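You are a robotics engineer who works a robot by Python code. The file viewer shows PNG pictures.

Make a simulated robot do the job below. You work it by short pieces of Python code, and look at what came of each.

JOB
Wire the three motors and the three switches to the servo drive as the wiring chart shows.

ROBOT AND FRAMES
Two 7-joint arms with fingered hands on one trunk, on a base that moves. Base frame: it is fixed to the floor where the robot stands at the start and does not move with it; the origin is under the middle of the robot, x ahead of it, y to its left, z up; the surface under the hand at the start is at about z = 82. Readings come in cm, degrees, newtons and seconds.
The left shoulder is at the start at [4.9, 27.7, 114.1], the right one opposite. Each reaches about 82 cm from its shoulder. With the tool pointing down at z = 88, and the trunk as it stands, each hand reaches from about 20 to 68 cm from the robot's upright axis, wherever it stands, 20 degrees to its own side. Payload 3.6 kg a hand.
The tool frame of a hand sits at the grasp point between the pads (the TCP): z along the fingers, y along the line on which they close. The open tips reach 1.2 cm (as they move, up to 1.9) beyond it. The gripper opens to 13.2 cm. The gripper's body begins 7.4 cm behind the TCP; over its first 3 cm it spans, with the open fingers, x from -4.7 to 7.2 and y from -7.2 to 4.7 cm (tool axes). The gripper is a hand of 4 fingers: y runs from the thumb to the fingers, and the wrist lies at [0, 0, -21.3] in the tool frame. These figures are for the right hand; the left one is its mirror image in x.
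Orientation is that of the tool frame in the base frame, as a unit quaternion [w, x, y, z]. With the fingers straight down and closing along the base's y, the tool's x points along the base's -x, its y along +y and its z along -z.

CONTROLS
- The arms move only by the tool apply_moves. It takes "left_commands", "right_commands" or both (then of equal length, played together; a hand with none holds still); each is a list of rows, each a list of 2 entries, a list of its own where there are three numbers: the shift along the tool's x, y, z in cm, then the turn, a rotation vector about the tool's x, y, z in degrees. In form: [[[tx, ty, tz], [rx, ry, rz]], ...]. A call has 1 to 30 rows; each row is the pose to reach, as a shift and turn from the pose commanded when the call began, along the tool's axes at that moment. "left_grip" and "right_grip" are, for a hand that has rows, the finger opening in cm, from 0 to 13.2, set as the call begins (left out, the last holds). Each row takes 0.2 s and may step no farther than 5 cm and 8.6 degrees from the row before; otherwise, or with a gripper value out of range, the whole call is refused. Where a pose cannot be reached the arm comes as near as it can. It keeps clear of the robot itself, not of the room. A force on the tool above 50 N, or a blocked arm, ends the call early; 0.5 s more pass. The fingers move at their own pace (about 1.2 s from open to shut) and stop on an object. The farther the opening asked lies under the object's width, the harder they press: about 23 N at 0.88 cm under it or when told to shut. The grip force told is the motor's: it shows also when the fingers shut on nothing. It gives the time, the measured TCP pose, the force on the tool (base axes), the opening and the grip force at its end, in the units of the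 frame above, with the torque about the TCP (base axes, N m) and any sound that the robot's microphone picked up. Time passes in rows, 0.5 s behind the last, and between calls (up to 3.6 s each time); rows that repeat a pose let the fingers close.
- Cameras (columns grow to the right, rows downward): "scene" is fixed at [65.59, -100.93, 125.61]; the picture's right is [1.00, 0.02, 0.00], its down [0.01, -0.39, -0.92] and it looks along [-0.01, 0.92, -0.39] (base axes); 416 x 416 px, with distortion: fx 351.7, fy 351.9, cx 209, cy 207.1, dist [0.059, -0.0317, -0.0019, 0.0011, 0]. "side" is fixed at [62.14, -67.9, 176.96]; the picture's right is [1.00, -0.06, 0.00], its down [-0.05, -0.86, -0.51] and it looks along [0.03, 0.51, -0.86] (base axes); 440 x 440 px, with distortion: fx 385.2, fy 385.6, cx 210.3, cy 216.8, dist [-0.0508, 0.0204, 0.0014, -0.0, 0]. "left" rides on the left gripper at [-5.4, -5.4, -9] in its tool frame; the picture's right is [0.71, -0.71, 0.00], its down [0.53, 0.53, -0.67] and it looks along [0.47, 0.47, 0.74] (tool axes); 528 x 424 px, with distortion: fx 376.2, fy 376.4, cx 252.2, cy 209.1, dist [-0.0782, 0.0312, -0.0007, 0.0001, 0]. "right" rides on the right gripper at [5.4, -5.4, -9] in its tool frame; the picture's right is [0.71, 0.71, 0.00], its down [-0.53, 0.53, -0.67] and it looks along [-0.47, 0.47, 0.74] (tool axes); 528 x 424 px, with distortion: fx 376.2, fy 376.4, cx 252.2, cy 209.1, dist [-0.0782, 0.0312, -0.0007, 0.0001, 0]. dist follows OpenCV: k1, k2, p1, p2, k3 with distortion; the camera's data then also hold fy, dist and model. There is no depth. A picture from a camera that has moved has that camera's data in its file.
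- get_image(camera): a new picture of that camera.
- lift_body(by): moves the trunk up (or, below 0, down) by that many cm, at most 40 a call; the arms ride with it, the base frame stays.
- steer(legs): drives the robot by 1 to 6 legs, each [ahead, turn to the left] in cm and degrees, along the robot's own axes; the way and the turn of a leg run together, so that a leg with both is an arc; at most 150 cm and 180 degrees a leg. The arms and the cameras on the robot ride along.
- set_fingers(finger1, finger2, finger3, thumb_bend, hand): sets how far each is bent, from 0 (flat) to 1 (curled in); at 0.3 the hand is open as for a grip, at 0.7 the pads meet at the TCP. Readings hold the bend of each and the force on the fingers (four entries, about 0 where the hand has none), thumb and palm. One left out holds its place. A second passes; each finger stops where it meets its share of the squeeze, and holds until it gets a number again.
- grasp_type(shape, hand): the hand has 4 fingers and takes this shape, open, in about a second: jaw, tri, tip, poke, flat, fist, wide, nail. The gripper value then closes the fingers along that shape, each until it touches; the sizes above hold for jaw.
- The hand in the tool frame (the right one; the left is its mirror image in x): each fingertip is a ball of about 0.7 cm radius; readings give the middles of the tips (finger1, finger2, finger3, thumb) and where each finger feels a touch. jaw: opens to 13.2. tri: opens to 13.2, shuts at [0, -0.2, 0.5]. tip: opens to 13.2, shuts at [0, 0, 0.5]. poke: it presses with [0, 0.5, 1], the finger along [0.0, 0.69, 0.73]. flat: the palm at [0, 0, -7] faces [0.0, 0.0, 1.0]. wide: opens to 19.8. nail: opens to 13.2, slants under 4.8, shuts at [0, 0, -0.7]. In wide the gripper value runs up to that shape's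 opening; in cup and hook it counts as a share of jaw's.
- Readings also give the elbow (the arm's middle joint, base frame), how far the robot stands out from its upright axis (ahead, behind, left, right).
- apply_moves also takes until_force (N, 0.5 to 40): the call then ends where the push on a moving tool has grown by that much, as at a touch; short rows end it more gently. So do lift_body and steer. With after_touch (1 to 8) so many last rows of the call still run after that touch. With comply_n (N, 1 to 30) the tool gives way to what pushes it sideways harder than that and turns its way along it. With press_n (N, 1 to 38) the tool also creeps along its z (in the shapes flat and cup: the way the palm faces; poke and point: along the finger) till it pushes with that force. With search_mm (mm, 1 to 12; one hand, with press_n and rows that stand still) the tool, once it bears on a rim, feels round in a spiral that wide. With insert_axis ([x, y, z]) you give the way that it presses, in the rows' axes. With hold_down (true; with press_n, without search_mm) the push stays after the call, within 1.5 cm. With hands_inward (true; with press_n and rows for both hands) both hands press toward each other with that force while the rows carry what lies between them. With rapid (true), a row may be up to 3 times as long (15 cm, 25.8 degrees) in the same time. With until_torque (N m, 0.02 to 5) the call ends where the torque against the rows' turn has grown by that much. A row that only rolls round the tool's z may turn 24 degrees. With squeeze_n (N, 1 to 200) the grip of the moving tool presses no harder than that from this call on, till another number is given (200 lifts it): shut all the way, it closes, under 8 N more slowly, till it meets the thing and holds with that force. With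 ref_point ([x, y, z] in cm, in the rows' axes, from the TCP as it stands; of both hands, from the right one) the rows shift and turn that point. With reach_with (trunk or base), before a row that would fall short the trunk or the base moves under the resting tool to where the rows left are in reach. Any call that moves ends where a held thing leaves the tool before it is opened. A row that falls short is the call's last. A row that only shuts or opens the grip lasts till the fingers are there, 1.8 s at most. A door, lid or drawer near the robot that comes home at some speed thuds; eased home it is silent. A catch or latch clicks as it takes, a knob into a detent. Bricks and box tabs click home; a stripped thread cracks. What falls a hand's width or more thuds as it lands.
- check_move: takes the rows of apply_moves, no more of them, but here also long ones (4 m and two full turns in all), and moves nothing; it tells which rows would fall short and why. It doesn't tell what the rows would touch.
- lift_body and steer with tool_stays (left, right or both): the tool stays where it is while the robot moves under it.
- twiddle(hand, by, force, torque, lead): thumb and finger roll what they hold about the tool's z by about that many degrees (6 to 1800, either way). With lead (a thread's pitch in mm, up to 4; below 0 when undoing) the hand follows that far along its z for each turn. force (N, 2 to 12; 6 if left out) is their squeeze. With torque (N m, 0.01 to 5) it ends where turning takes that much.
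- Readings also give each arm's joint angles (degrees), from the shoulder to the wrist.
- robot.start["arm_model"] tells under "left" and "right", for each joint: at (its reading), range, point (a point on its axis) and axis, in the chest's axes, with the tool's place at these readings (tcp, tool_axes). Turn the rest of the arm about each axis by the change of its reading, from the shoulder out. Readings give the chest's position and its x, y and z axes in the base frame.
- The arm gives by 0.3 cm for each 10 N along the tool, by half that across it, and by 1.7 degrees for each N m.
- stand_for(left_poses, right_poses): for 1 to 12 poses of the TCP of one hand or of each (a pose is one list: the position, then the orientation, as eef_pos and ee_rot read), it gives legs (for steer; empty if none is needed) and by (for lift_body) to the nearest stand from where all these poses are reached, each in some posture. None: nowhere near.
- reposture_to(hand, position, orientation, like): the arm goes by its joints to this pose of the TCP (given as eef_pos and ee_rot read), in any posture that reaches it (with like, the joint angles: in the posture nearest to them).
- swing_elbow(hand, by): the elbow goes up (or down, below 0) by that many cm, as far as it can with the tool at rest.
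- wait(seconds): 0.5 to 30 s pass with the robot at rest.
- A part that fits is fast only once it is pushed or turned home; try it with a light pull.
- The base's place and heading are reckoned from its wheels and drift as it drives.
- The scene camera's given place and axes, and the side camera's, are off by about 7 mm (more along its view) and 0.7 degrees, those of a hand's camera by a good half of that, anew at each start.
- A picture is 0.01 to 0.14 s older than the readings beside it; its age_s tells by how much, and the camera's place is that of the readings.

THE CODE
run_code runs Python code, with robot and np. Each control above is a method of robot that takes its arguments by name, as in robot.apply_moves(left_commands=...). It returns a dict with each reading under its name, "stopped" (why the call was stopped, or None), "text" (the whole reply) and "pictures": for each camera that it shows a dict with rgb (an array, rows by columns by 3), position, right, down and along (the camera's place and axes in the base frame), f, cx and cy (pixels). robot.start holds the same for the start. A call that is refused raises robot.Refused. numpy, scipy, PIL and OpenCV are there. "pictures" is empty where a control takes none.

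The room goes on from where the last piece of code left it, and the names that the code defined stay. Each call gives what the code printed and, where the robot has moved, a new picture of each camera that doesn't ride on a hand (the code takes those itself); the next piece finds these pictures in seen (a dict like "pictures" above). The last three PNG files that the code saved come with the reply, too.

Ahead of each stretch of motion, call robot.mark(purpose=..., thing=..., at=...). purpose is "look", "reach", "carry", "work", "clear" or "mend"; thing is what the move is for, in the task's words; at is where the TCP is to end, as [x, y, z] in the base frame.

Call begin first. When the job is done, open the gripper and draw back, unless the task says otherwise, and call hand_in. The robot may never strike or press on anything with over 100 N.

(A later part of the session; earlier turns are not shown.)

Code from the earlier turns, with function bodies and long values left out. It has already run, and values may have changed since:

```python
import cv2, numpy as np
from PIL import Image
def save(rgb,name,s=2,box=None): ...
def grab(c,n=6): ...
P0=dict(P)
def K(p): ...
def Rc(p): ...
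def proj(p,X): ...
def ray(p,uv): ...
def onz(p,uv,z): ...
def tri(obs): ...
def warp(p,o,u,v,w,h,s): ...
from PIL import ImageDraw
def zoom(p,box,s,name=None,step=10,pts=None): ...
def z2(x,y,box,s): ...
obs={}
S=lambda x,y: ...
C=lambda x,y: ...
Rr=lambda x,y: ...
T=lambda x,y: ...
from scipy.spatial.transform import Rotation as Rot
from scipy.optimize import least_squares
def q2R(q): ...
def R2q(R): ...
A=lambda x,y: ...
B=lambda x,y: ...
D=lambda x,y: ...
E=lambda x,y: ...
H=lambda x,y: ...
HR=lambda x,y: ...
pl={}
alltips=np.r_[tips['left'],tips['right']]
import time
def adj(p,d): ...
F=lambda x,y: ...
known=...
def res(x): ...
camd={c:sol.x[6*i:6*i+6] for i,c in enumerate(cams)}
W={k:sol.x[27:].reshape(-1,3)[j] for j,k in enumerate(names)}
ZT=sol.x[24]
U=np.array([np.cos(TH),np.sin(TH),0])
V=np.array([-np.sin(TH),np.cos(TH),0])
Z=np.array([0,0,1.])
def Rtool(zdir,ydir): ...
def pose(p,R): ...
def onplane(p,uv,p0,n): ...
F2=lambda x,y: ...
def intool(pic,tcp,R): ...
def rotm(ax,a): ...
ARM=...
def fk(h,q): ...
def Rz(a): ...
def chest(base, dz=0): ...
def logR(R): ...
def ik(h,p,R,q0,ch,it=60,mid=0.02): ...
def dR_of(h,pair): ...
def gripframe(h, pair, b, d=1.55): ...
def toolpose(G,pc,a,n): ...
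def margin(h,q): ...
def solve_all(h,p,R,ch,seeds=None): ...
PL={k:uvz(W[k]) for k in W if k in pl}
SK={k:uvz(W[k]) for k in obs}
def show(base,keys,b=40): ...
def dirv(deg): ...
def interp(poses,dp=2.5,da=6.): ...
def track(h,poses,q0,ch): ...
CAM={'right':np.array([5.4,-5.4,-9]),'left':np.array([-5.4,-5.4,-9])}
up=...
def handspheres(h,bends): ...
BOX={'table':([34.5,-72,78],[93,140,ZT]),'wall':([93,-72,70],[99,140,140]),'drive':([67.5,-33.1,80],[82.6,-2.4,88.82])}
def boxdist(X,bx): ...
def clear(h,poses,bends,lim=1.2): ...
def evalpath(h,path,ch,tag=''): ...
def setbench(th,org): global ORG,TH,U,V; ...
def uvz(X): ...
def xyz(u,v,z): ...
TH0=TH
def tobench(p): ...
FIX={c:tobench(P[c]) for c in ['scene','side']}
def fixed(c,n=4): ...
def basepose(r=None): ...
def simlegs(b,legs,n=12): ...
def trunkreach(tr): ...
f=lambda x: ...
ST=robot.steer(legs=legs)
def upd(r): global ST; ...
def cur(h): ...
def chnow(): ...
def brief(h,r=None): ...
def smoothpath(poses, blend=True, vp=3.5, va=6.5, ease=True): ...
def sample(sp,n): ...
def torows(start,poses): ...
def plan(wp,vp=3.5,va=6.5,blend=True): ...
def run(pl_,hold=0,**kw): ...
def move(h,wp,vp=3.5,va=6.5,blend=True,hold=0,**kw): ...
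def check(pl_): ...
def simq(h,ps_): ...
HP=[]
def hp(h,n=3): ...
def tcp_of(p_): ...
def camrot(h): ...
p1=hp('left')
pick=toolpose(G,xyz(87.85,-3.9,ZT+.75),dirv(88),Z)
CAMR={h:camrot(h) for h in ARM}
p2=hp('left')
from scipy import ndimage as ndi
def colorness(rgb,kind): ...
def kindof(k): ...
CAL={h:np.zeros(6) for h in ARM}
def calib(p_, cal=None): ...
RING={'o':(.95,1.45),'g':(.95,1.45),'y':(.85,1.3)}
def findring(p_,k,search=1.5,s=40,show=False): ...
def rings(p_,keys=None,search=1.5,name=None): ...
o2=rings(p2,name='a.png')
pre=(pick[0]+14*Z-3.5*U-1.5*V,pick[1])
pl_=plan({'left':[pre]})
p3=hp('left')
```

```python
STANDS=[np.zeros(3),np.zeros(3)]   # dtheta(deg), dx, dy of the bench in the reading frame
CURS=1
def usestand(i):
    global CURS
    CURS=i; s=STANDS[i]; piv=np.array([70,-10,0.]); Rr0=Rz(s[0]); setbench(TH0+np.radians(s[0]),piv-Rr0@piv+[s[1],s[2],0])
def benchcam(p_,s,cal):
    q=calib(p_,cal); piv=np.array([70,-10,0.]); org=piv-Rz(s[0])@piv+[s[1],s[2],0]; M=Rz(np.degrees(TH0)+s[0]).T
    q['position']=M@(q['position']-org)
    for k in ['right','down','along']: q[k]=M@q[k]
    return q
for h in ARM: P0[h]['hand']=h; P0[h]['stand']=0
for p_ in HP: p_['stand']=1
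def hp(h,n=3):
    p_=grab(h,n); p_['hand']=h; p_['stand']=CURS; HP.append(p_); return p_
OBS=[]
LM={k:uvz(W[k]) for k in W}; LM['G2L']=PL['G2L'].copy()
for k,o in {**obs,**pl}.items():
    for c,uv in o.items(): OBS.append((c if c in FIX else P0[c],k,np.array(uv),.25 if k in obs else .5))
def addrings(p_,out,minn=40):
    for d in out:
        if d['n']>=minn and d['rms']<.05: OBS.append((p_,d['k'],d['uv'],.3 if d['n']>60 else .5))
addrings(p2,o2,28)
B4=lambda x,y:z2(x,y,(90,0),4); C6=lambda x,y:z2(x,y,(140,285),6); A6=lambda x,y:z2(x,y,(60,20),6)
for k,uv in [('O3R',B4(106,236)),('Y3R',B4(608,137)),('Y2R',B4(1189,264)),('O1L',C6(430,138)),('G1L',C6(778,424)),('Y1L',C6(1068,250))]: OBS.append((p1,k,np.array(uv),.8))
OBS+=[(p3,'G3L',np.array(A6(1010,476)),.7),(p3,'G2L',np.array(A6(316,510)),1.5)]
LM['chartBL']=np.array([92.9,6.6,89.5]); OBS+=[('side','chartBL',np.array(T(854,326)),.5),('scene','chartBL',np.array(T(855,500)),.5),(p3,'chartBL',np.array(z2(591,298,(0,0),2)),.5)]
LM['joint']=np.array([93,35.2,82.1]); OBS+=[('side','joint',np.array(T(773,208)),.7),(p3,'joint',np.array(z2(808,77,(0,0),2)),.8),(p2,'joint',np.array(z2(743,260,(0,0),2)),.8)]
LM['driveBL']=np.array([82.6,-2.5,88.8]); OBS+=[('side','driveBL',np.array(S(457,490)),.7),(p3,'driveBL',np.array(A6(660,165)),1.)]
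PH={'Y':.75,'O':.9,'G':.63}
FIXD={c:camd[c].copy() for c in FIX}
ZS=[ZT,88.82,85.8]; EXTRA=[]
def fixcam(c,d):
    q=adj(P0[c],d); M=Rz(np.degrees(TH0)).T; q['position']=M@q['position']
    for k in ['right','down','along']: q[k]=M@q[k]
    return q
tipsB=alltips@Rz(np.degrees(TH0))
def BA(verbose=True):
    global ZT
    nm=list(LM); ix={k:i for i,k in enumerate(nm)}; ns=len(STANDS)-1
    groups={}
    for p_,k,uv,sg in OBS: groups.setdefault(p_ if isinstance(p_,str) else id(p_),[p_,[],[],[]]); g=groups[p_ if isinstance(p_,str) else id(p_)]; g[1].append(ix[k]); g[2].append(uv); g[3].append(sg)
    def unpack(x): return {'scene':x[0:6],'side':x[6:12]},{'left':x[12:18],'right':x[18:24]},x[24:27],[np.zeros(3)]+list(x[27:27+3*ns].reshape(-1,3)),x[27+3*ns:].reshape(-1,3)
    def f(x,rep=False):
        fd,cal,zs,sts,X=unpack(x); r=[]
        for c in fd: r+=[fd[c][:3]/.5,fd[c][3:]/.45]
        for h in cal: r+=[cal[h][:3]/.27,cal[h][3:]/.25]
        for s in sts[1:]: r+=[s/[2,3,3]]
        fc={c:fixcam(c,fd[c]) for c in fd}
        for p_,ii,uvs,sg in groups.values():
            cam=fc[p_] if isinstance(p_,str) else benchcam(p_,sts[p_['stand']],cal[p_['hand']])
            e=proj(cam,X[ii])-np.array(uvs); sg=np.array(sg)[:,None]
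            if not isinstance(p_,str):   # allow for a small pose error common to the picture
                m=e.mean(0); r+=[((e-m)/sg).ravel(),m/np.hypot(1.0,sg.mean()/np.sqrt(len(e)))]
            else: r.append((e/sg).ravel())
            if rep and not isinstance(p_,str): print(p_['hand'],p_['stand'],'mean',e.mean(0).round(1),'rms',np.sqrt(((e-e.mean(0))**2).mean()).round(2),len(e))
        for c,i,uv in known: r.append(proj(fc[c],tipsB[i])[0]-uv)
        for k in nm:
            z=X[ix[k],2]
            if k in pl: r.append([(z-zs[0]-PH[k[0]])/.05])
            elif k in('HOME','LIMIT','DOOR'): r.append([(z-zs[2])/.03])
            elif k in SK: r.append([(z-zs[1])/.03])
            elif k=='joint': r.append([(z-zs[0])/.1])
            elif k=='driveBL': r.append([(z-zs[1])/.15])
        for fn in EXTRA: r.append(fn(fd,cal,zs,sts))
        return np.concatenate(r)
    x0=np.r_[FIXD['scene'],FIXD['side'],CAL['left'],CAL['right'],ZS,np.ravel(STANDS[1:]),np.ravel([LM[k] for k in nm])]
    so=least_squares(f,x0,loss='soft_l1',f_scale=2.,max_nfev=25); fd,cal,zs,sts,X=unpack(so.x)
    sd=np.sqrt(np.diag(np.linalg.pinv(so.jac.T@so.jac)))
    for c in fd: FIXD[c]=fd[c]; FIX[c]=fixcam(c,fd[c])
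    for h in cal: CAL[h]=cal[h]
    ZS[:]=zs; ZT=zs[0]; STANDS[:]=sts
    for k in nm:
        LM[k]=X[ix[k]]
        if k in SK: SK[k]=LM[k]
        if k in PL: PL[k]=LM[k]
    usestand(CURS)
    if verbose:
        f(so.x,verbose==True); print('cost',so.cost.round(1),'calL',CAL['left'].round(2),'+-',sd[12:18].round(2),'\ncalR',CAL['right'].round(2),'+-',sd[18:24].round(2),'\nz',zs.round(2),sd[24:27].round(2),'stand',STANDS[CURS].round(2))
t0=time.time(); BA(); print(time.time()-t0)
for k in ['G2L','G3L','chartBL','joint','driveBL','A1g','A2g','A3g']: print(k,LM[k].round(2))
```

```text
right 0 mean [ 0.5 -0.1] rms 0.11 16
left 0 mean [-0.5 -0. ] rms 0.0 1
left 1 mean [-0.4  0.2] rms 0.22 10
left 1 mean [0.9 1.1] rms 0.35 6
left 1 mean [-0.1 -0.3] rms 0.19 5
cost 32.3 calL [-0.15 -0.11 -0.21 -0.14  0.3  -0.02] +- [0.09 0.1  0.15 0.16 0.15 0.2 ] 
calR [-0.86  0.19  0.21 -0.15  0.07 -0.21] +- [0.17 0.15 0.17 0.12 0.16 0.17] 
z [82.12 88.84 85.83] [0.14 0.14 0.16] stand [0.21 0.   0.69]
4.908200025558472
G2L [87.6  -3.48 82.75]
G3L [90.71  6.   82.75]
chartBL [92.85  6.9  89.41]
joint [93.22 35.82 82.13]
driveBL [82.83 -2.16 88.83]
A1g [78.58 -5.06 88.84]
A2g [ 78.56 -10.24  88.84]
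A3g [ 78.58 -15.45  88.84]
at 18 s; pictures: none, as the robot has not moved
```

```python
DIM={'g':dict(L=3.0,w=.86,h=.63,pl=1.15,pw=.58,ph=.27),'y':dict(L=3.0,R=.87,pl=1.15,pr=.42),'o':dict(L=3.0,R=1.05,pl=1.15,pr=.56)}
def parts(kind,D=None):
    D=D or DIM[kind]; L=D['L']; circ=lambda r_,n:np.c_[r_*np.cos(np.arange(n)*2*np.pi/n),r_*np.sin(np.arange(n)*2*np.pi/n)]
    rect=lambda w,h:np.array([[w,-h],[w,h],[-w,h],[-w,-h]])
    if kind=='g': b,pn=rect(D['w'],D['h']),rect(D['pw'],D['ph'])
    else: b,pn=circ(D['R'],6),circ(D['pr'],20)
    return [('body',b,-L/2,L/2),('pin',pn,L/2,L/2+D['pl']),('boot',circ(.4,12),-L/2-.9,-L/2)]
def planes(poly,a0,a1):
    e=np.roll(poly,-1,0)-poly; n=np.c_[e[:,1],-e[:,0]]; n/=np.linalg.norm(n,axis=1,keepdims=True)
    N=np.r_[np.c_[np.zeros(len(n)),n],[[1,0,0],[-1,0,0]]]; return N,np.r_[(n*poly).sum(1),a1,-a0]
def hidden(X,eye,prt,eps=.03):
    N,d=planes(*prt[1:]); D_=eye-X; num=(d-eps)[None]-X@N.T; den=D_@N.T
    with np.errstate(divide='ignore',invalid='ignore'):
        t=num/den
    t0=np.where(den<0,t,-np.inf).max(1); t1=np.where(den>0,t,np.inf).min(1)
    return (np.maximum(t0,0)<np.minimum(t1,1))
def edgeidx(kind,eye):
    # list of (part, i, j, type, t): which edge points are seen; vertex index = k + n*(0 rear,1 front)
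    out=[]; prs=parts(kind)
    for pi,prt in enumerate(prs[:2]):
        nm,poly,a0,a1=prt; n=len(poly); N,d=planes(poly,a0,a1); fr=N@eye-d>0
        for k in range(n):
            k1=(k+1)%n
            for i,j,f1,f2,m in [(k,k+n,k,(k-1)%n,12 if pi==0 else 7),(k+n,k1+n,k,n,(6 if n<8 else 1)),(k,k1,k,n+1,(6 if n<8 else 1))]:
                if not(fr[f1] or fr[f2]): continue
                sil=fr[f1]!=fr[f2]
                if pi==1 and (max(i,j)<n or(n>8 and j==i+n and not sil)): continue
                if pi==1 and n>8 and not sil: continue
                for t in (np.arange(m)+.5)/m*.86+.07: out.append((pi,i,j,sil,t))
    return out
def verts(kind,D=None):
    return [np.r_[np.c_[np.full(len(p_[1]),p_[2]),p_[1]],np.c_[np.full(len(p_[1]),p_[3]),p_[1]]] for p_ in parts(kind,D)[:2]]
def edgepts(kind,idx,D=None):
    vs=verts(kind,D); A_=np.array([vs[e[0]][e[1]] for e in idx]); B_=np.array([vs[e[0]][e[2]] for e in idx]); t=np.array([e[4] for e in idx])[:,None]
    return A_*(1-t)+B_*t,B_-A_
def fingermask(rgb):
    f=cv2.GaussianBlur(rgb,(3,3),0).astype(int); return ((f[...,2]>f[...,0]*1.28+6)&(f[...,2]>f[...,1]*.8)).astype(np.uint8)
def match(cam,kind,c,R,rng_,occ=None):
    eye=R.T@(cam['position']-c); idx=edgeidx(kind,eye); X,Tn=edgepts(kind,idx); ok=np.ones(len(X),bool)
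    for prt in parts(kind): ok&=~hidden(X,eye,prt)
    Xw=X@R.T+c
    if occ is not None:
        C_,r_=occ; D_=cam['position']-Xw; Ln=np.linalg.norm(D_,axis=1); D_=D_/Ln[:,None]
        rel=C_[None]-Xw[:,None]; t=np.einsum('ijk,ik->ij',rel,D_); dist=np.linalg.norm(rel-t[...,None]*D_[:,None],axis=2)
        ok&=~((t>0)&(t<Ln[:,None]-2)&(dist<r_[None])).any(1)
    uv=proj(cam,Xw); tg=proj(cam,Xw+.01*Tn@R.T)-uv; tg/=np.linalg.norm(tg,axis=1,keepdims=True)+1e-9; nr=np.c_[tg[:,1],-tg[:,0]]
    ctr=proj(cam,np.array([c,c+R[:,0]*2.05])); sg=np.sign(((uv-ctr[[e[0] for e in idx]])*nr).sum(1)); nr*=sg[:,None]
    if 'cache' not in cam or cam['cache'][0]!=kind:
        cam['cache']=(kind,ndi.gaussian_filter(cam['rgb'].astype(np.float32),(.6,.6,0)),ndi.gaussian_filter(colorness(cam['rgb'],kind),.6),cv2.dilate(fingermask(cam['rgb']),np.ones((3,3),np.uint8)))
    _,img,col,fm=cam['cache']; Hh,Ww=col.shape; ok&=(uv[:,0]>3)&(uv[:,0]<Ww-4)&(uv[:,1]>3)&(uv[:,1]<Hh-4)
    ts=np.arange(-rng_-1,rng_+1.01,.25); pts=uv[:,None]+ts[None,:,None]*nr[:,None]
    def samp(im): return sum(ndi.map_coordinates(im,[pts[...,1]+o*tg[:,1:2],pts[...,0]+o*tg[:,0:1]],order=1,mode='nearest') for o in(-1,0,1))/3
    rgb=np.stack([samp(img[...,k]) for k in range(3)],-1); g=np.linalg.norm(rgb[:,8:]-rgb[:,:-8],axis=2); cc=samp(col); gc=cc[:,:-8]-cc[:,8:]; ts2=ts[4:-4]
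    fmm=ndi.map_coordinates(fm,[pts[...,1],pts[...,0]],order=0,mode='nearest')[:,4:-4]
    res_=[]
    for i in np.where(ok)[0]:
        sc=g[i].copy()
        if idx[i][0]==0 and idx[i][3]: sc*=np.clip(gc[i]/.15,0.02,1)
        sc*=(1-fmm[i]); sw=sc*np.exp(-.5*(ts2/(rng_*.8))**2); j=sw.argmax()
        while 0<j<len(sc)-1 and max(sc[j-1],sc[j+1])>sc[j]: j+=1 if sc[j+1]>sc[j-1] else -1
        if 0<j<len(sc)-1 and sc[j]>6 and fmm[i,max(j-2,0):j+3].max()==0: res_.append((i,uv[i]+ts2[j]*nr[i],nr[i],min(1,sc[j]/20)))
    return idx,res_,uv[ok]
def fitplug(cams,kind,c,R,sp=(.5,.5,.03),sr=(2,2,10),rngs=(8,5,3,2,1.5),occ=None,dims=(),verbose=True):
    # sp: prior in cm along a,s,n; sr: prior in degrees about a,s,n
    c0,R0=np.array(c,float),np.array(R,float); x=np.zeros(6+len(dims)); D0=dict(DIM[kind])
    def ps(x): return c0+R0@x[:3],R0@Rot.from_rotvec(np.radians(x[3:6])).as_matrix()
    for rg in rngs:
        ms=[match(cam,kind,*ps(x),rg,occ) for cam in cams]
        def f(x):
            c,R=ps(x); D=dict(D0); r=[]
            for k,d in zip(dims,x[6:]): D[k]+=d
            for cam,(idx,rs,_) in zip(cams,ms):
                if not rs: continue
                X,_=edgepts(kind,[idx[e[0]] for e in rs],D); uv=proj(cam,X@R.T+c)
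                e=((uv-np.array([e[1] for e in rs]))*np.array([e[2] for e in rs])).sum(1); s=max(.5,rg/4)
                r.append(np.sign(e)*np.sqrt(2*np.log1p((e/s)**2/2))*s/1.2*np.array([e_[3] for e_ in rs]))
            return np.concatenate(r+[x[:3]/np.array(sp),x[3:6]/np.array(sr),x[6:]/.2])
        so=least_squares(f,x); x=so.x
        for k,d in zip(dims,x[6:]): DIM[kind][k]=D0[k]+d
    sd=np.sqrt(np.diag(np.linalg.inv(so.jac.T@so.jac)))
    if verbose: print('fit',kind,'d',x.round(2),'sd',sd.round(2),'n',[(len(m[1]),len(m[2])) for m in ms],'rms %.2f'%(1.2*np.sqrt(np.mean(so.fun**2))))
    return ps(x)
def overlay(cam,kind,c,R,name=None,half=None,size=560,extra=None,ctr=None):
    uv0=proj(cam,c+.4*R[:,0] if ctr is None else ctr)[0]; dist=(c-cam['position'])@cam['along']; half=int(half or 3.2*376/dist); s=size/(2*half)
    box=(int(uv0[0])-half,int(uv0[1])-half,int(uv0[0])+half,int(uv0[1])+half); im=zoom(cam,box,s,step=0); d=ImageDraw.Draw(im)
    eye=R.T@(cam['position']-c); idx=edgeidx(kind,eye); X,_=edgepts(kind,idx); ok=np.ones(len(X),bool)
    for prt in parts(kind): ok&=~hidden(X,eye,prt)
    for u_,v_ in proj(cam,X[ok]@R.T+c):
        a,b=(u_-box[0]+.5)*s,(v_-box[1]+.5)*s; d.ellipse([a-1,b-1,a+1,b+1],fill=(255,0,255))
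    if extra is not None:
        for u_,v_ in proj(cam,extra):
            a,b=(u_-box[0]+.5)*s,(v_-box[1]+.5)*s; d.ellipse([a-1,b-1,a+1,b+1],fill=(0,255,255))
    im=im.resize((size,size))
    if name: im.save(name)
    return im
def side_by_side(ims,name): Image.fromarray(np.concatenate([np.array(i) for i in ims],1)).save(name)
def flat(deg): a=np.array([np.cos(np.radians(deg)),np.sin(np.radians(deg)),0]); return np.c_[a,np.cross(Z,a),Z]
def bc(p_): 
    q=benchcam(p_,STANDS[p_['stand']],CAL[p_['hand']]); q.pop('cache',None); return q
c0=bc(P0['left']); c1=bc(p1); c3=bc(p3)
g1=fitplug([c0],'g',PL['G1L'],flat(90),sr=(.3,.3,10),dims=('L','w','h','pl','pw','ph'))
o3=fitplug([c1],'o',PL['O3R'],flat(-90),sr=(10,.3,10),dims=('L','R','pl','pr'))
y2=fitplug([c1],'y',PL['Y2R'],flat(-90),sr=(10,.3,10),dims=('L','R','pl','pr'))
print(DIM)
g2=fitplug([c3],'g',PL['G2L'],flat(90),sr=(.3,.3,10)); g3=fitplug([c3],'g',PL['G3L'],flat(90),sr=(.3,.3,10))
side_by_side([overlay(c0,'g',*g1),overlay(c1,'o',*o3),overlay(c1,'y',*y2)],'a.png'); side_by_side([overlay(c3,'g',*g2),overlay(c3,'g',*g3)],'b.png')
print(g2,g3)
```

```text
fit g d [ 0.17  0.05  0.    0.05 -0.    1.55 -0.06  0.09 -0.35 -0.07  0.02 -0.11] sd [0.04 0.02 0.03 0.3  0.3  0.6  0.06 0.02 0.09 0.08 0.02 0.13] n [(95, 101)] rms 0.44
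fit o d [ 0.01  0.06 -0.    3.79 -0.01  1.68 -0.02  0.05 -0.28 -0.07] sd [0.02 0.02 0.03 1.69 0.3  0.58 0.04 0.02 0.05 0.02] n [(106, 120)] rms 0.39
fit y d [ 0.    0.12 -0.    2.4   0.03 -0.27 -0.02  0.01 -0.13 -0.06] sd [0.02 0.02 0.03 1.5  0.29 0.59 0.03 0.02 0.03 0.02] n [(122, 122)] rms 0.32
{'g': {'L': np.float64(2.9444166977611665), 'w': np.float64(0.9549058194723137), 'h': np.float64(0.28405739088967996), 'pl': np.float64(1.081526569513598), 'pw': np.float64(0.6034791982968074), 'ph': np.float64(0.16442580340353738)}, 'y': {'L': np.float64(2.975445788608622), 'R': np.float64(0.8848449399190813), 'pl': np.float64(1.0162080375655742), 'pr': np.float64(0.3616353264062611)}, 'o': {'L': np.float64(2.9813208683761685), 'R': np.float64(1.0952228679261111), 'pl': np.float64(0.8681299246021965), 'pr': np.float64(0.48584097259693426)}}
fit g d [ 0.26 -0.47  0.   -0.   -0.04  8.27] sd [0.03 0.03 0.03 0.3  0.3  1.  ] n [(45, 102)] rms 0.50
fit g d [ 0.24 -0.29 -0.    0.03 -0.03  2.88] sd [0.05 0.03 0.03 0.3  0.29 0.86] n [(73, 99)] rms 0.53
(array([88.07399423, -3.21085367, 82.75159165]), array([[-0.14387693, -0.98959559,  0.00003734],
       [ 0.98959539, -0.14387693, -0.00062491],
       [ 0.00062378, -0.00005296,  0.9999998 ]])) (array([91.00408154,  6.2401261 , 82.7545053 ]), array([[-0.05023136, -0.99873751,  0.00045401],
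       [ 0.99873749, -0.05023157, -0.00045744],
       [ 0.00047967,  0.00043046,  0.99999979]]))
at 18 s; pictures: a.png, b.png
```

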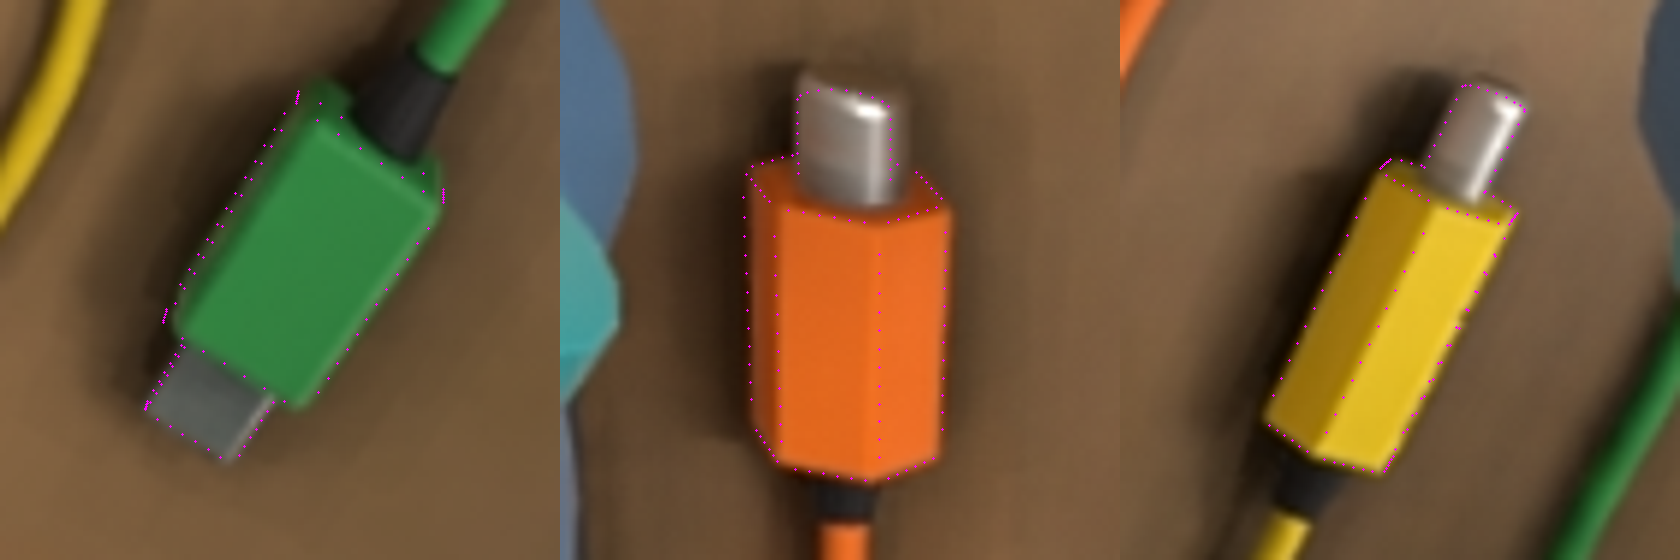

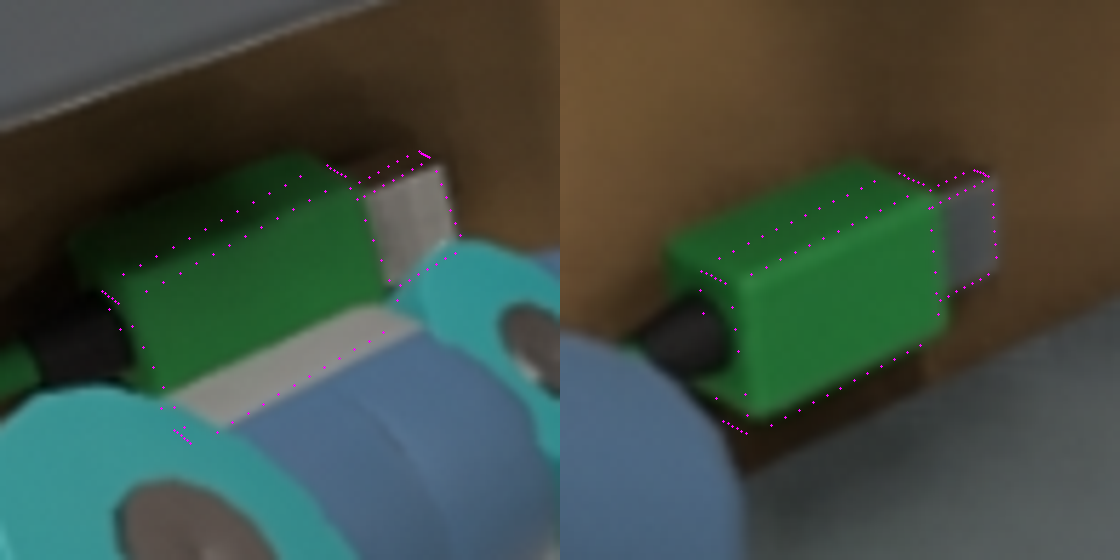

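```python
pts=[((-1,1,1),A6(960,466)),((1,1,1),A6(1123,397)),((1,-1,1),A6(1129,510)),((-1,-1,1),A6(970,588)),((-1,1,-1),A6(889,438)),((1,1,-1),A6(1052,365))]
def f(x):
    c=np.array([x[0],x[1],ZT+x[5]]); R=flat(x[2]); r=[]
    for s,uv in pts: r+=list(proj(c3,c+R@(np.array(s)*[x[3]/2,x[4],x[5]]))[0]-uv)
    for s,uv in [(1,A6(1169,380)),(-1,A6(1171,461))]: r+=list(proj(c3,c+R@np.array([x[3]/2+x[6],s*x[7],x[8]]))[0]-uv)
    return r+[(x[8]-.28)*20]
so=least_squares(f,[90.7,6,90,3,.86,.63,1.15,.58,.27]); print(so.x.round(2),so.fun.round(1))
DIM['g']=dict(L=3.0,w=round(so.x[4],2),h=round(so.x[5],2),pl=1.15,pw=.59,ph=.28); DIM['y']=dict(L=3.0,R=.87,pl=1.12,pr=.4); DIM['o']=dict(L=3.0,R=1.09,pl=1.12,pr=.56)
PH.update(G=DIM['g']['h'],Y=.87*.866,O=1.09*.866)
g3=fitplug([c3],'g',[so.x[0],so.x[1],ZT+PH['G']],flat(so.x[2]),sr=(.3,.3,5),rngs=(3,2,1.5))
g2=fitplug([c3],'g',[*PL['G2L'][:2],ZT+PH['G']],flat(90),sr=(.3,.3,5),rngs=(4,3,2,1.5))
g1=fitplug([c0],'g',[*g1[0][:2],ZT+PH['G']],flat(90),sr=(.3,.3,5),rngs=(3,2,1.5))
side_by_side([overlay(c3,'g',*g2),overlay(c3,'g',*g3),overlay(c0,'g',*g1)],'b.png')
print(g2[0],g2[1][:,0],g3[0],g3[1][:,0])
print('wall foot',onz(c3,[A6(960,630),A6(1315,461),z2(5,465,(0,0),2)],ZT).round(2),'drive back edge',onz(c3,[A6(5,383),A6(620,176)],ZS[1]-.1).round(2),'G3 cable',onz(c3,[z2(5,393,(0,0),2),z2(72,361,(0,0),2)],ZT+.25).round(2))
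```

```text
[90.7   5.99 89.78  2.88  0.85  0.72  1.21  0.61  0.29] [-0.2  0.5  0.2  0.1 -0.1  0.5 -0.1 -0.1  0.2 -0.6  0.3  0.2 -0.2 -0.4 -0.2 -0.4  0.3]
fit g d [-0.1   0.03 -0.   -0.06 -0.06 -0.02] sd [0.04 0.03 0.03 0.3  0.29 0.79] n [(81, 96)] rms 0.42
fit g d [-0.   -0.05  0.   -0.01 -0.03 -0.31] sd [0.03 0.03 0.03 0.3  0.3  0.96] n [(54, 99)] rms 0.37
fit g d [-0.18 -0.   -0.   -0.09  0.01  0.82] sd [0.03 0.02 0.03 0.3  0.29 0.59] n [(90, 100)] rms 0.48
[87.65410924 -3.48031143 82.83990668] [0.00543288 0.99998509 0.00054934] [90.66933866  5.89446166 82.83832568] [0.00419081 0.99999068 0.00103594]
wall foot [[ 93.14   5.39  82.12]
 [ 93.18  12.73  82.12]
 [ 93.08 -12.76  82.12]] drive back edge [[82.86 -7.57 88.74]
 [82.88 -2.47 88.74]] G3 cable [[ 90.55 -11.64  82.37]
 [ 90.52  -9.55  82.37]]
at 18 s; pictures: b.png
```

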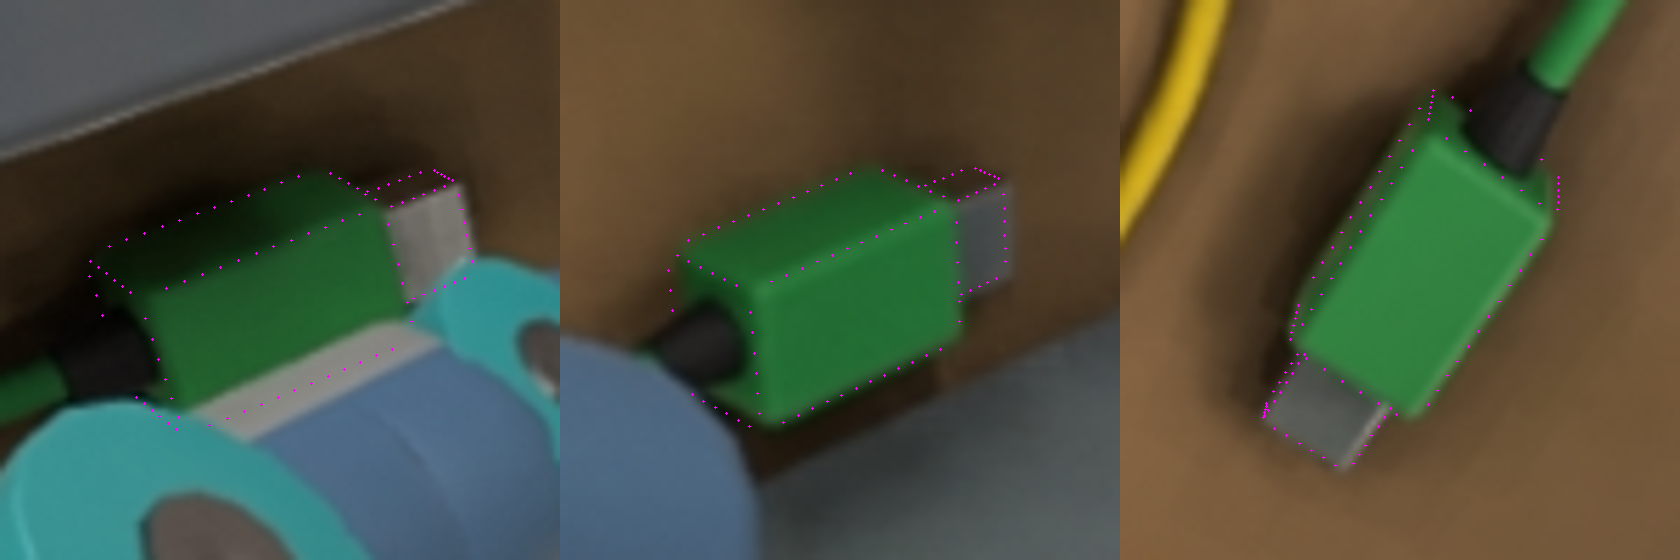

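```python
DIM['g'].update(L=2.92,pl=1.2)
FB=np.array([0.3,0.55,0.7,0.8,0.9,1.0])
FK_=np.array([[6.3,-4.0,7.0,-1.2,7.3,.5],[5.25,-3.5,4.45,-.8,3.18,.62],[4.2,-3.1,2.3,-.6,.7,.5],[3.47,-3.1,1.5,-1.2,-.44,-.76],[2.6,-3.15,.2,-1.7,-1.4,-2.3],[1.8,-3.3,-1.0,-2.7,-2.55,-3.8]])
BOX['drive']=([67.6,-33.1,80],[82.87,-2.15,88.84]); BOX['wall']=([93.1,-72,70],[99,140,140])
def MB(): return np.c_[U,V,Z]
def w(P_): return xyz(*P_[0]),MB()@P_[1]          # bench pose -> reading frame
def b_(P_): return uvz(P_[0]),MB().T@P_[1]
def graspat(h,c,R,b,back=.35,d=1.765,hz=.72,yaw=0,lean=0,pair='12',ds=0):
    # tool pose (bench terms) with the two tips beside the plug; lean about the plug's axis
    a=R[:,0]*[1,1,0]; a/=np.linalg.norm(a); pc=np.array([c[0],c[1],ZT+hz])-back*a+ds*np.cross(Z,a); a=Rz(yaw)@a
    n=rotm(a,np.radians(lean))@Z
    return toolpose(gripframe(h,pair,b,d),pc,a,n)
gp=graspat('left',g2[0],flat(90),48,yaw=1,lean=-2.5,hz=.78)
print('wrist',gp[0]-21.3*gp[1][:,2],'cam',gp[0]+gp[1]@CAM['left'])
print(clear('left',[w(gp)],[.59,.59,.9,1]))
pl_=plan({'left':[w(up(gp,8)),w(up(gp,2.6))]},vp=1.2); simq('left',pl_['left']); print(clear('left',pl_['left'],[.59,.59,.9,1]))
```

```text
wrist [ 87.12566551 -17.18387752 100.33790498] cam [79.75235432 -9.08101898 90.87281303]
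{('f1tip', 'table'): -0.01, ('f1', 'table'): 0.1, ('f2tip', 'table'): 0.14, ('f2', 'table'): 0.3, ('f1', 'drive'): 0.36, ('palm', 'drive'): 0.5, ('cam', 'drive'): 0.75, ('f2', 'wall'): 1.04, ('palm', 'wall'): 1.1, ('wrist', 'wall'): 1.17}
left rows 13 end q [  82.   53. -102.   50.   81.  -95.    2.] err 0.00 margin 15 elbow min z 113 end [ 65.  -2. 113.]
{('f1', 'drive'): 0.36, ('f2', 'wall'): 1.04, ('palm', 'wall'): 1.1, ('wrist', 'wall'): 1.17}
at 18 s; pictures: none, as the robot has not moved
```

```python
gp=graspat('left',g2[0],flat(90),48,yaw=2,lean=-2.5,hz=.78)
move('left',[w(up(gp,8)),w(up(gp,2.6))],vp=1.2,until_force=4); brief('left')
p4=hp('left'); c4=bc(p4)
def occ_of(h,P_,bends):
    nm,C_,r_=handspheres(h,bends); k=[i for i,n in enumerate(nm) if n[0] in 'ft']
    return C_[k]@P_[1].T+P_[0],r_[k]+.15
def toolB(p_): return b_(tcp_of(p_))
g2b=fitplug([c4],'g',*g2,sr=(.3,.3,5),rngs=(8,5,3,2),occ=occ_of('left',toolB(p4),ST['left_bend'])); print(g2b[0],g2b[1][:,0],toolB(p4)[0],up(gp,2.6)[0])
side_by_side([overlay(c4,'g',*g2b,size=636),zoom(p4,(0,0,528,424),1.5,step=0)],'a.png')
zoom(fixed('scene'),(250,110,340,210),7,'b.png')
```

```text
t 23.1 stopped: None | tcp [87.58 -3.05 86.92] F [-0.8 -0.2  0.3] mean None T [0.03, 0.01, 0.01] q [  88.   50. -121.   49.   96.  -88.    2.] 
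   bend [0.59, 0.59, 0.91, 1.0] ff [0.1, 0.1, 0.1, 0.0, 0.0, 0.0] tips [[-2.49, -0.01, 0.54], [-0.01, 2.5, 0.62], [-1.53, -0.01, -2.4], [-0.03, 2.55, -3.77]]
   >> left joints allow a turn about the tool's z of: [170.0, -170.0]
fit g d [ 0.19  0.26 -0.01 -0.    0.03 -1.64] sd [0.04 0.03 0.03 0.3  0.29 0.66] n [(34, 42)] rms 0.44
[87.39871252 -3.28907231 82.83318724] [0.03397791 0.99942258 0.00000669] [87.49842834 -2.89561418 86.77258245] [87.55142343 -2.92317026 87.12398588]
at 23 s; pictures: scene, side, a.png, b.png
```

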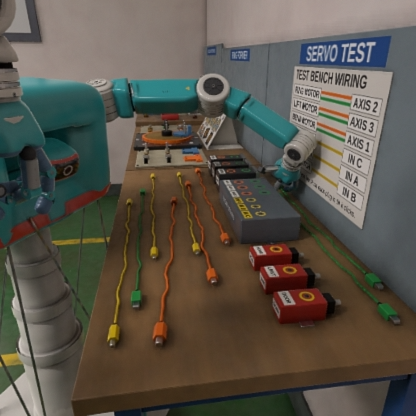

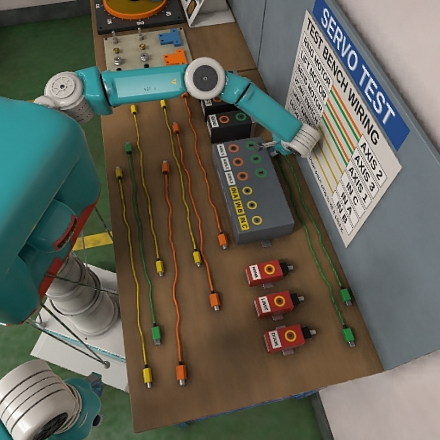

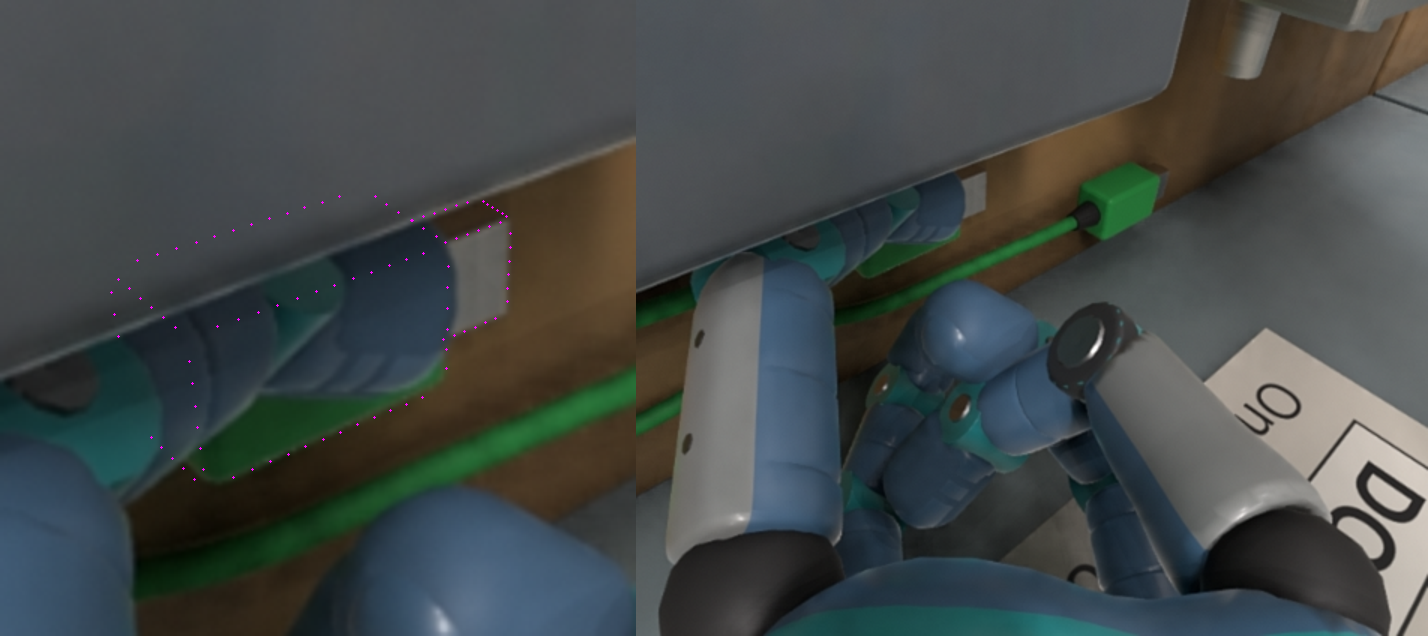

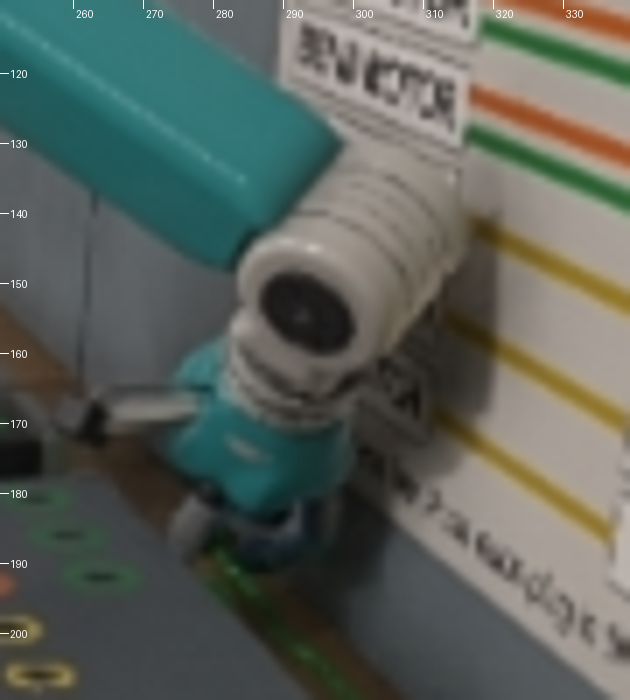

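```python
def camrot(h):
    sx=1 if h=='right' else -1; c=np.array([-sx*.4722,.4722,.7444]); c/=np.linalg.norm(c)
    rt=np.array([1,sx,0.])/np.sqrt(2); return np.array([rt,np.cross(c,rt),c])
CAMR={h:camrot(h) for h in ARM}
def cur(h):
    p_=dict(robot.get_image(camera=h)['pictures'][h]); p_['hand']=h; return tcp_of(p_)
def curB(h): return b_(cur(h))
g3b=fitplug([c4],'g',*g3,sr=(.3,.3,3),rngs=(6,4,3,2)); print(g3b[0])
OBS[:]=[o for o in OBS if not((o[0] is p3 and o[1] in('G2L','G3L')) or(o[0] is p1 and o[1] in('O3R','Y2R')) or (o[0] is P0['left']))]
def addfit(p_,k,fit,sg=.5): OBS.append((p_,k,proj(bc(p_),fit[0])[0],sg))
addfit(p3,'G2L',g2); addfit(p3,'G3L',g3); addfit(p4,'G2L',g2b,1.); addfit(p4,'G3L',g3b); addfit(P0['left'],'G1L',g1); addfit(p1,'O3R',o3); addfit(p1,'Y2R',y2)
zoom(p4,(330,0,528,240),5,'a.png')
print(curB('left')[0],toolB(p4)[0])
```

```text
fit g d [ 0.02  0.28 -0.    0.01 -0.17  0.46] sd [0.06 0.03 0.03 0.3  0.28 0.58] n [(83, 93)] rms 0.53
[90.38950733  5.91433433 82.83349069]
[87.49020302 -2.89111733 86.76693945] [87.49020302 -2.89111733 86.76693945]
at 23 s; pictures: a.png
```

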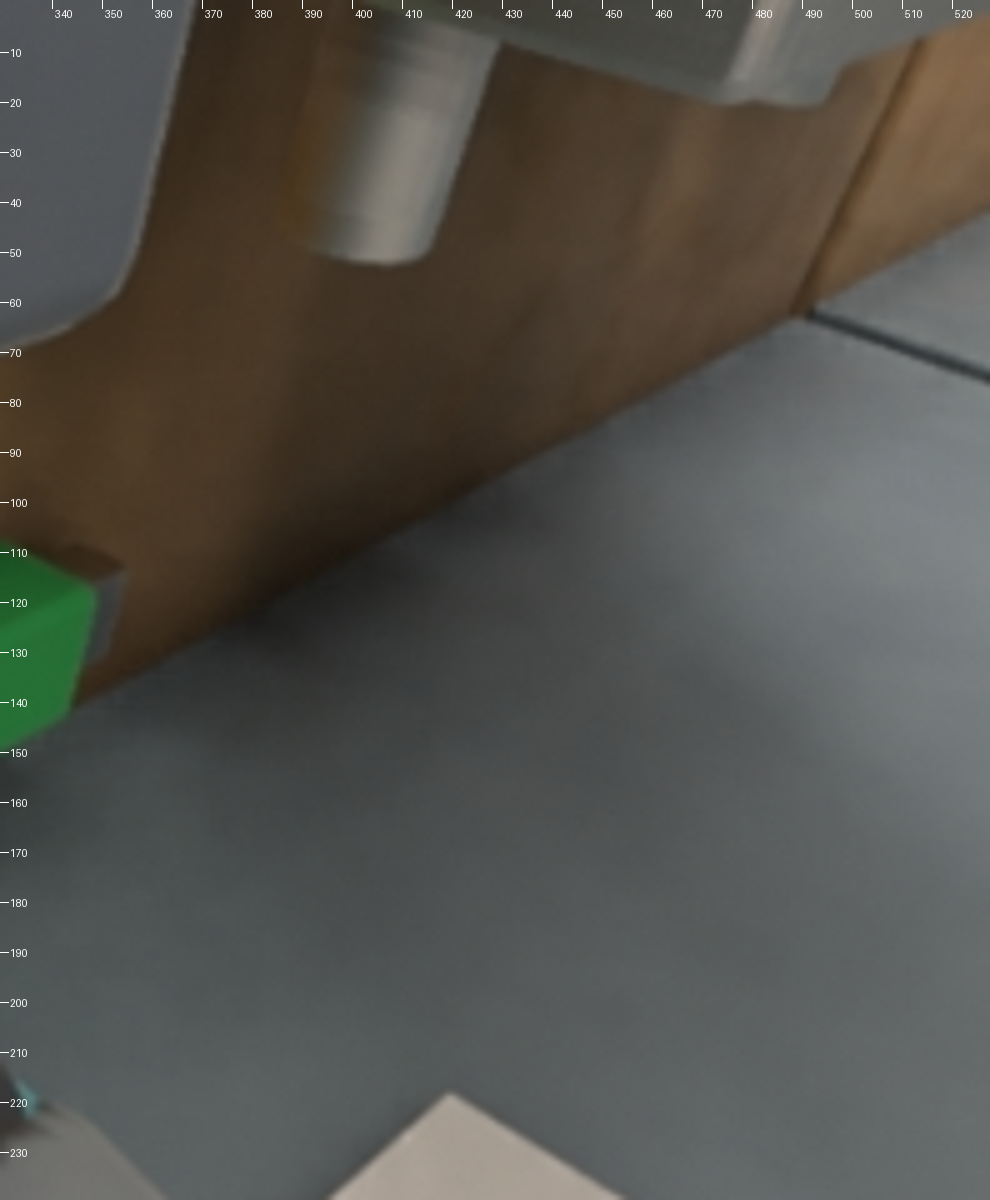

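```python
A5=lambda x,y:z2(x,y,(330,0),5)
OBS+=[(p4,'chartBL',np.array(A5(450,1093)),.5),(p4,'joint',np.array(A5(806,313)),.8)]
OBS[:]=[o for o in OBS if o[1]!='driveBL']; LM.pop('driveBL')
def bc(p_,fitted=False):
    q=benchcam(p_,STANDS[p_['stand']],CAL[p_['hand']]); q.pop('cache',None)
    return adj(q,p_['err']) if fitted and 'err' in p_ else q
SIGP=np.array([.09]*3+[.12]*3)
def BA(verbose=True):
    global ZT
    nm=list(LM); ix={k:i for i,k in enumerate(nm)}; ns=len(STANDS)-1; groups={}
    for p_,k,uv,sg in OBS:
        g=groups.setdefault(p_ if isinstance(p_,str) else id(p_),[p_,[],[],[]]); g[1].append(ix[k]); g[2].append(uv); g[3].append(sg)
    def unpack(x): return {'scene':x[0:6],'side':x[6:12]},{'left':x[12:18],'right':x[18:24]},x[24:27],[np.zeros(3)]+list(x[27:27+3*ns].reshape(-1,3)),x[27+3*ns:].reshape(-1,3)
    WH={}
    for key,(p_,ii,uvs,sg) in groups.items():   # whiten for the pose noise of each hand picture
        Cv=np.diag(np.repeat(sg,2)**2)
        if not isinstance(p_,str):
            cam=bc(p_); X=np.array([LM[nm[i]] for i in ii]); u0=proj(cam,X).ravel()
            J=np.array([(proj(adj(cam,np.eye(6)[j]*SIGP[j]),X).ravel()-u0) for j in range(6)]).T
            p_['gain']=SIGP[:,None]*(J.T@np.linalg.inv(Cv+J@J.T)); Cv=Cv+J@J.T
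        ev,E_=np.linalg.eigh(Cv); WH[key]=E_@np.diag(ev**-.5)@E_.T
    def f(x,rep=False):
        fd,cal,zs,sts,X=unpack(x); r=[]
        for c in fd: r+=[fd[c][:3]/.5,fd[c][3:]/.45]
        for h in cal: r+=[cal[h][:3]/.3,cal[h][3:]/.27]
        for s in sts[1:]: r+=[s/[2,3,3]]
        fc={c:fixcam(c,fd[c]) for c in fd}
        for key,(p_,ii,uvs,sg) in groups.items():
            cam=fc[p_] if isinstance(p_,str) else benchcam(p_,sts[p_['stand']],cal[p_['hand']])
            e=(proj(cam,X[ii])-np.array(uvs)).ravel(); r.append(WH[key]@e)
            if rep and not isinstance(p_,str):
                p_['err']=-p_['gain']@e
                if verbose==True: print(p_['hand'],p_['stand'],'err',p_['err'].round(2),'chi',np.sqrt((r[-1]**2).mean()).round(2),len(e)//2)
        for c,i,uv in known: r.append(proj(fc[c],tipsB[i])[0]-uv)
        for k in nm:
            z=X[ix[k],2]
            if k in pl: r.append([(z-zs[0]-PH[k[0]])/.04])
            elif k in('HOME','LIMIT','DOOR'): r.append([(z-zs[2])/.03])
            elif k in SK: r.append([(z-zs[1])/.03])
            elif k=='joint': r.append([(z-zs[0])/.1])
        for fn in EXTRA: r.append(fn(fd,cal,zs,sts))
        return np.concatenate(r)
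    x0=np.r_[FIXD['scene'],FIXD['side'],CAL['left'],CAL['right'],ZS,np.ravel(STANDS[1:]),np.ravel([LM[k] for k in nm])]
    so=least_squares(f,x0,loss='soft_l1',f_scale=2.,max_nfev=12); fd,cal,zs,sts,X=unpack(so.x)
    sd=np.sqrt(np.diag(np.linalg.pinv(so.jac.T@so.jac))); f(so.x,True)
    for c in fd: FIXD[c]=fd[c]; FIX[c]=fixcam(c,fd[c])
    for h in cal: CAL[h]=cal[h]
    ZS[:]=zs; ZT=zs[0]; STANDS[:]=sts
    for k in nm:
        LM[k]=X[ix[k]]
        if k in SK: SK[k]=LM[k]
        if k in PL: PL[k]=LM[k]
    usestand(CURS)
    if verbose: print('cost',so.cost.round(1),'calL',CAL['left'].round(2),'+-',sd[12:18].round(2),'\ncalR',CAL['right'].round(2),'+-',sd[18:24].round(2),'\nz',zs.round(2),sd[24:27].round(2),'stand',STANDS[CURS].round(2))
BA(); print(PL['G2L'],PL['G3L'],toolB(p4)[0])
c4=bc(p4,True); print('drive back edge',onz(c4,[A5(10,350),z2(640-636,289,(0,0),1.5)],ZS[1]-.1).round(2))
```

```text
right 0 err [ 0.05  0.01 -0.02  0.03  0.01  0.04] chi 0.34 16
left 1 err [ 0.02  0.06 -0.05 -0.01  0.04 -0.  ] chi 0.36 10
left 1 err [-0.04 -0.04  0.08  0.08  0.07  0.06] chi 0.56 6
left 1 err [-0.04  0.07 -0.03  0.02  0.05  0.03] chi 0.47 4
left 1 err [ 0.07 -0.1   0.05 -0.   -0.04 -0.03] chi 0.62 4
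left 0 err [ 0.05  0.01 -0.    0.01 -0.04 -0.01] chi 0.47 1
cost 30.6 calL [-0.15 -0.06 -0.26 -0.06  0.28 -0.05] +- [0.11 0.12 0.15 0.15 0.16 0.21] 
calR [-0.77  0.21  0.2  -0.13  0.07 -0.22] +- [0.18 0.16 0.19 0.14 0.18 0.18] 
z [82.05 88.82 85.82] [0.15 0.15 0.16] stand [ 0.23 -0.04  0.67]
[87.65593143 -3.36812941 82.77422547] [90.67776494  6.00827175 82.7723798 ] [87.53858758 -2.87948004 86.76693945]
drive back edge [[82.85 -2.8  88.72]
 [82.82 -9.32 88.72]]
at 23 s; pictures: none, as the robot has not moved
```

```python
gp=graspat('left',PL['G2L'],flat(90),48,yaw=2,lean=-2.5,hz=.78); print(gp[0])
def steps(h,delta,n,rot=None,**kw):
    # straight relative move in bench axes, n equal rows
    R=cur(h)[1]; d=R.T@(MB()@np.array(delta,float)); rv=np.zeros(3) if rot is None else R.T@(MB()@np.array(rot,float))
    rows=[[[float(x) for x in d*i/n],[float(x) for x in rv*i/n]] for i in range(1,n+1)]
    rows+=[rows[-1]]*kw.pop('hold',0)
    return upd(robot.apply_moves(**{h+'_commands':rows},**kw))
def downto(h,P_,err=0,over=.3,fine=.1,first=.7,force=3,**kw):
    # go to `first` above the pose, then creep down to `over` below it
    st_=cur(h); tgt=w((P_[0]-err,P_[1])); ps_=interp([st_,up(tgt,first)],.6,2)+interp([up(tgt,first),up(tgt,-over)],fine,2)
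    return upd(robot.apply_moves(**{h+'_commands':torows(st_,ps_)},until_force=force,**kw))
downto('left',gp,err=p4['err'][:3]); brief('left'); print(curB('left')[0])
p5=hp('left'); zoom(p5,(0,0,528,424),1.8,'a.png',step=0)
```

```text
[87.55324562 -2.81098824 84.45915094]
t 26.1 stopped: None | tcp [87.74 -2.91 84.39] F [-0.6 -0.1  1. ] mean None T [0.01, -0.01, 0.0] q [  85.   48. -120.   46.   96.  -86.    2.] 
   bend [0.59, 0.59, 0.91, 1.0] ff [0.9, 0.0, 0.0, 0.1, 0.1, 0.0] tips [[-2.41, 0.0, 0.46], [-0.01, 2.5, 0.62], [-1.53, -0.01, -2.4], [0.01, 2.65, -3.73]]
   >> left_touch: [[-3.0, 0.45, 0.94], -, -, -]
   >> left joints allow a turn about the tool's z of: [170.0, -170.0]
[87.56404517 -3.05026164 84.27153066]
at 26 s; pictures: scene, side, a.png
```

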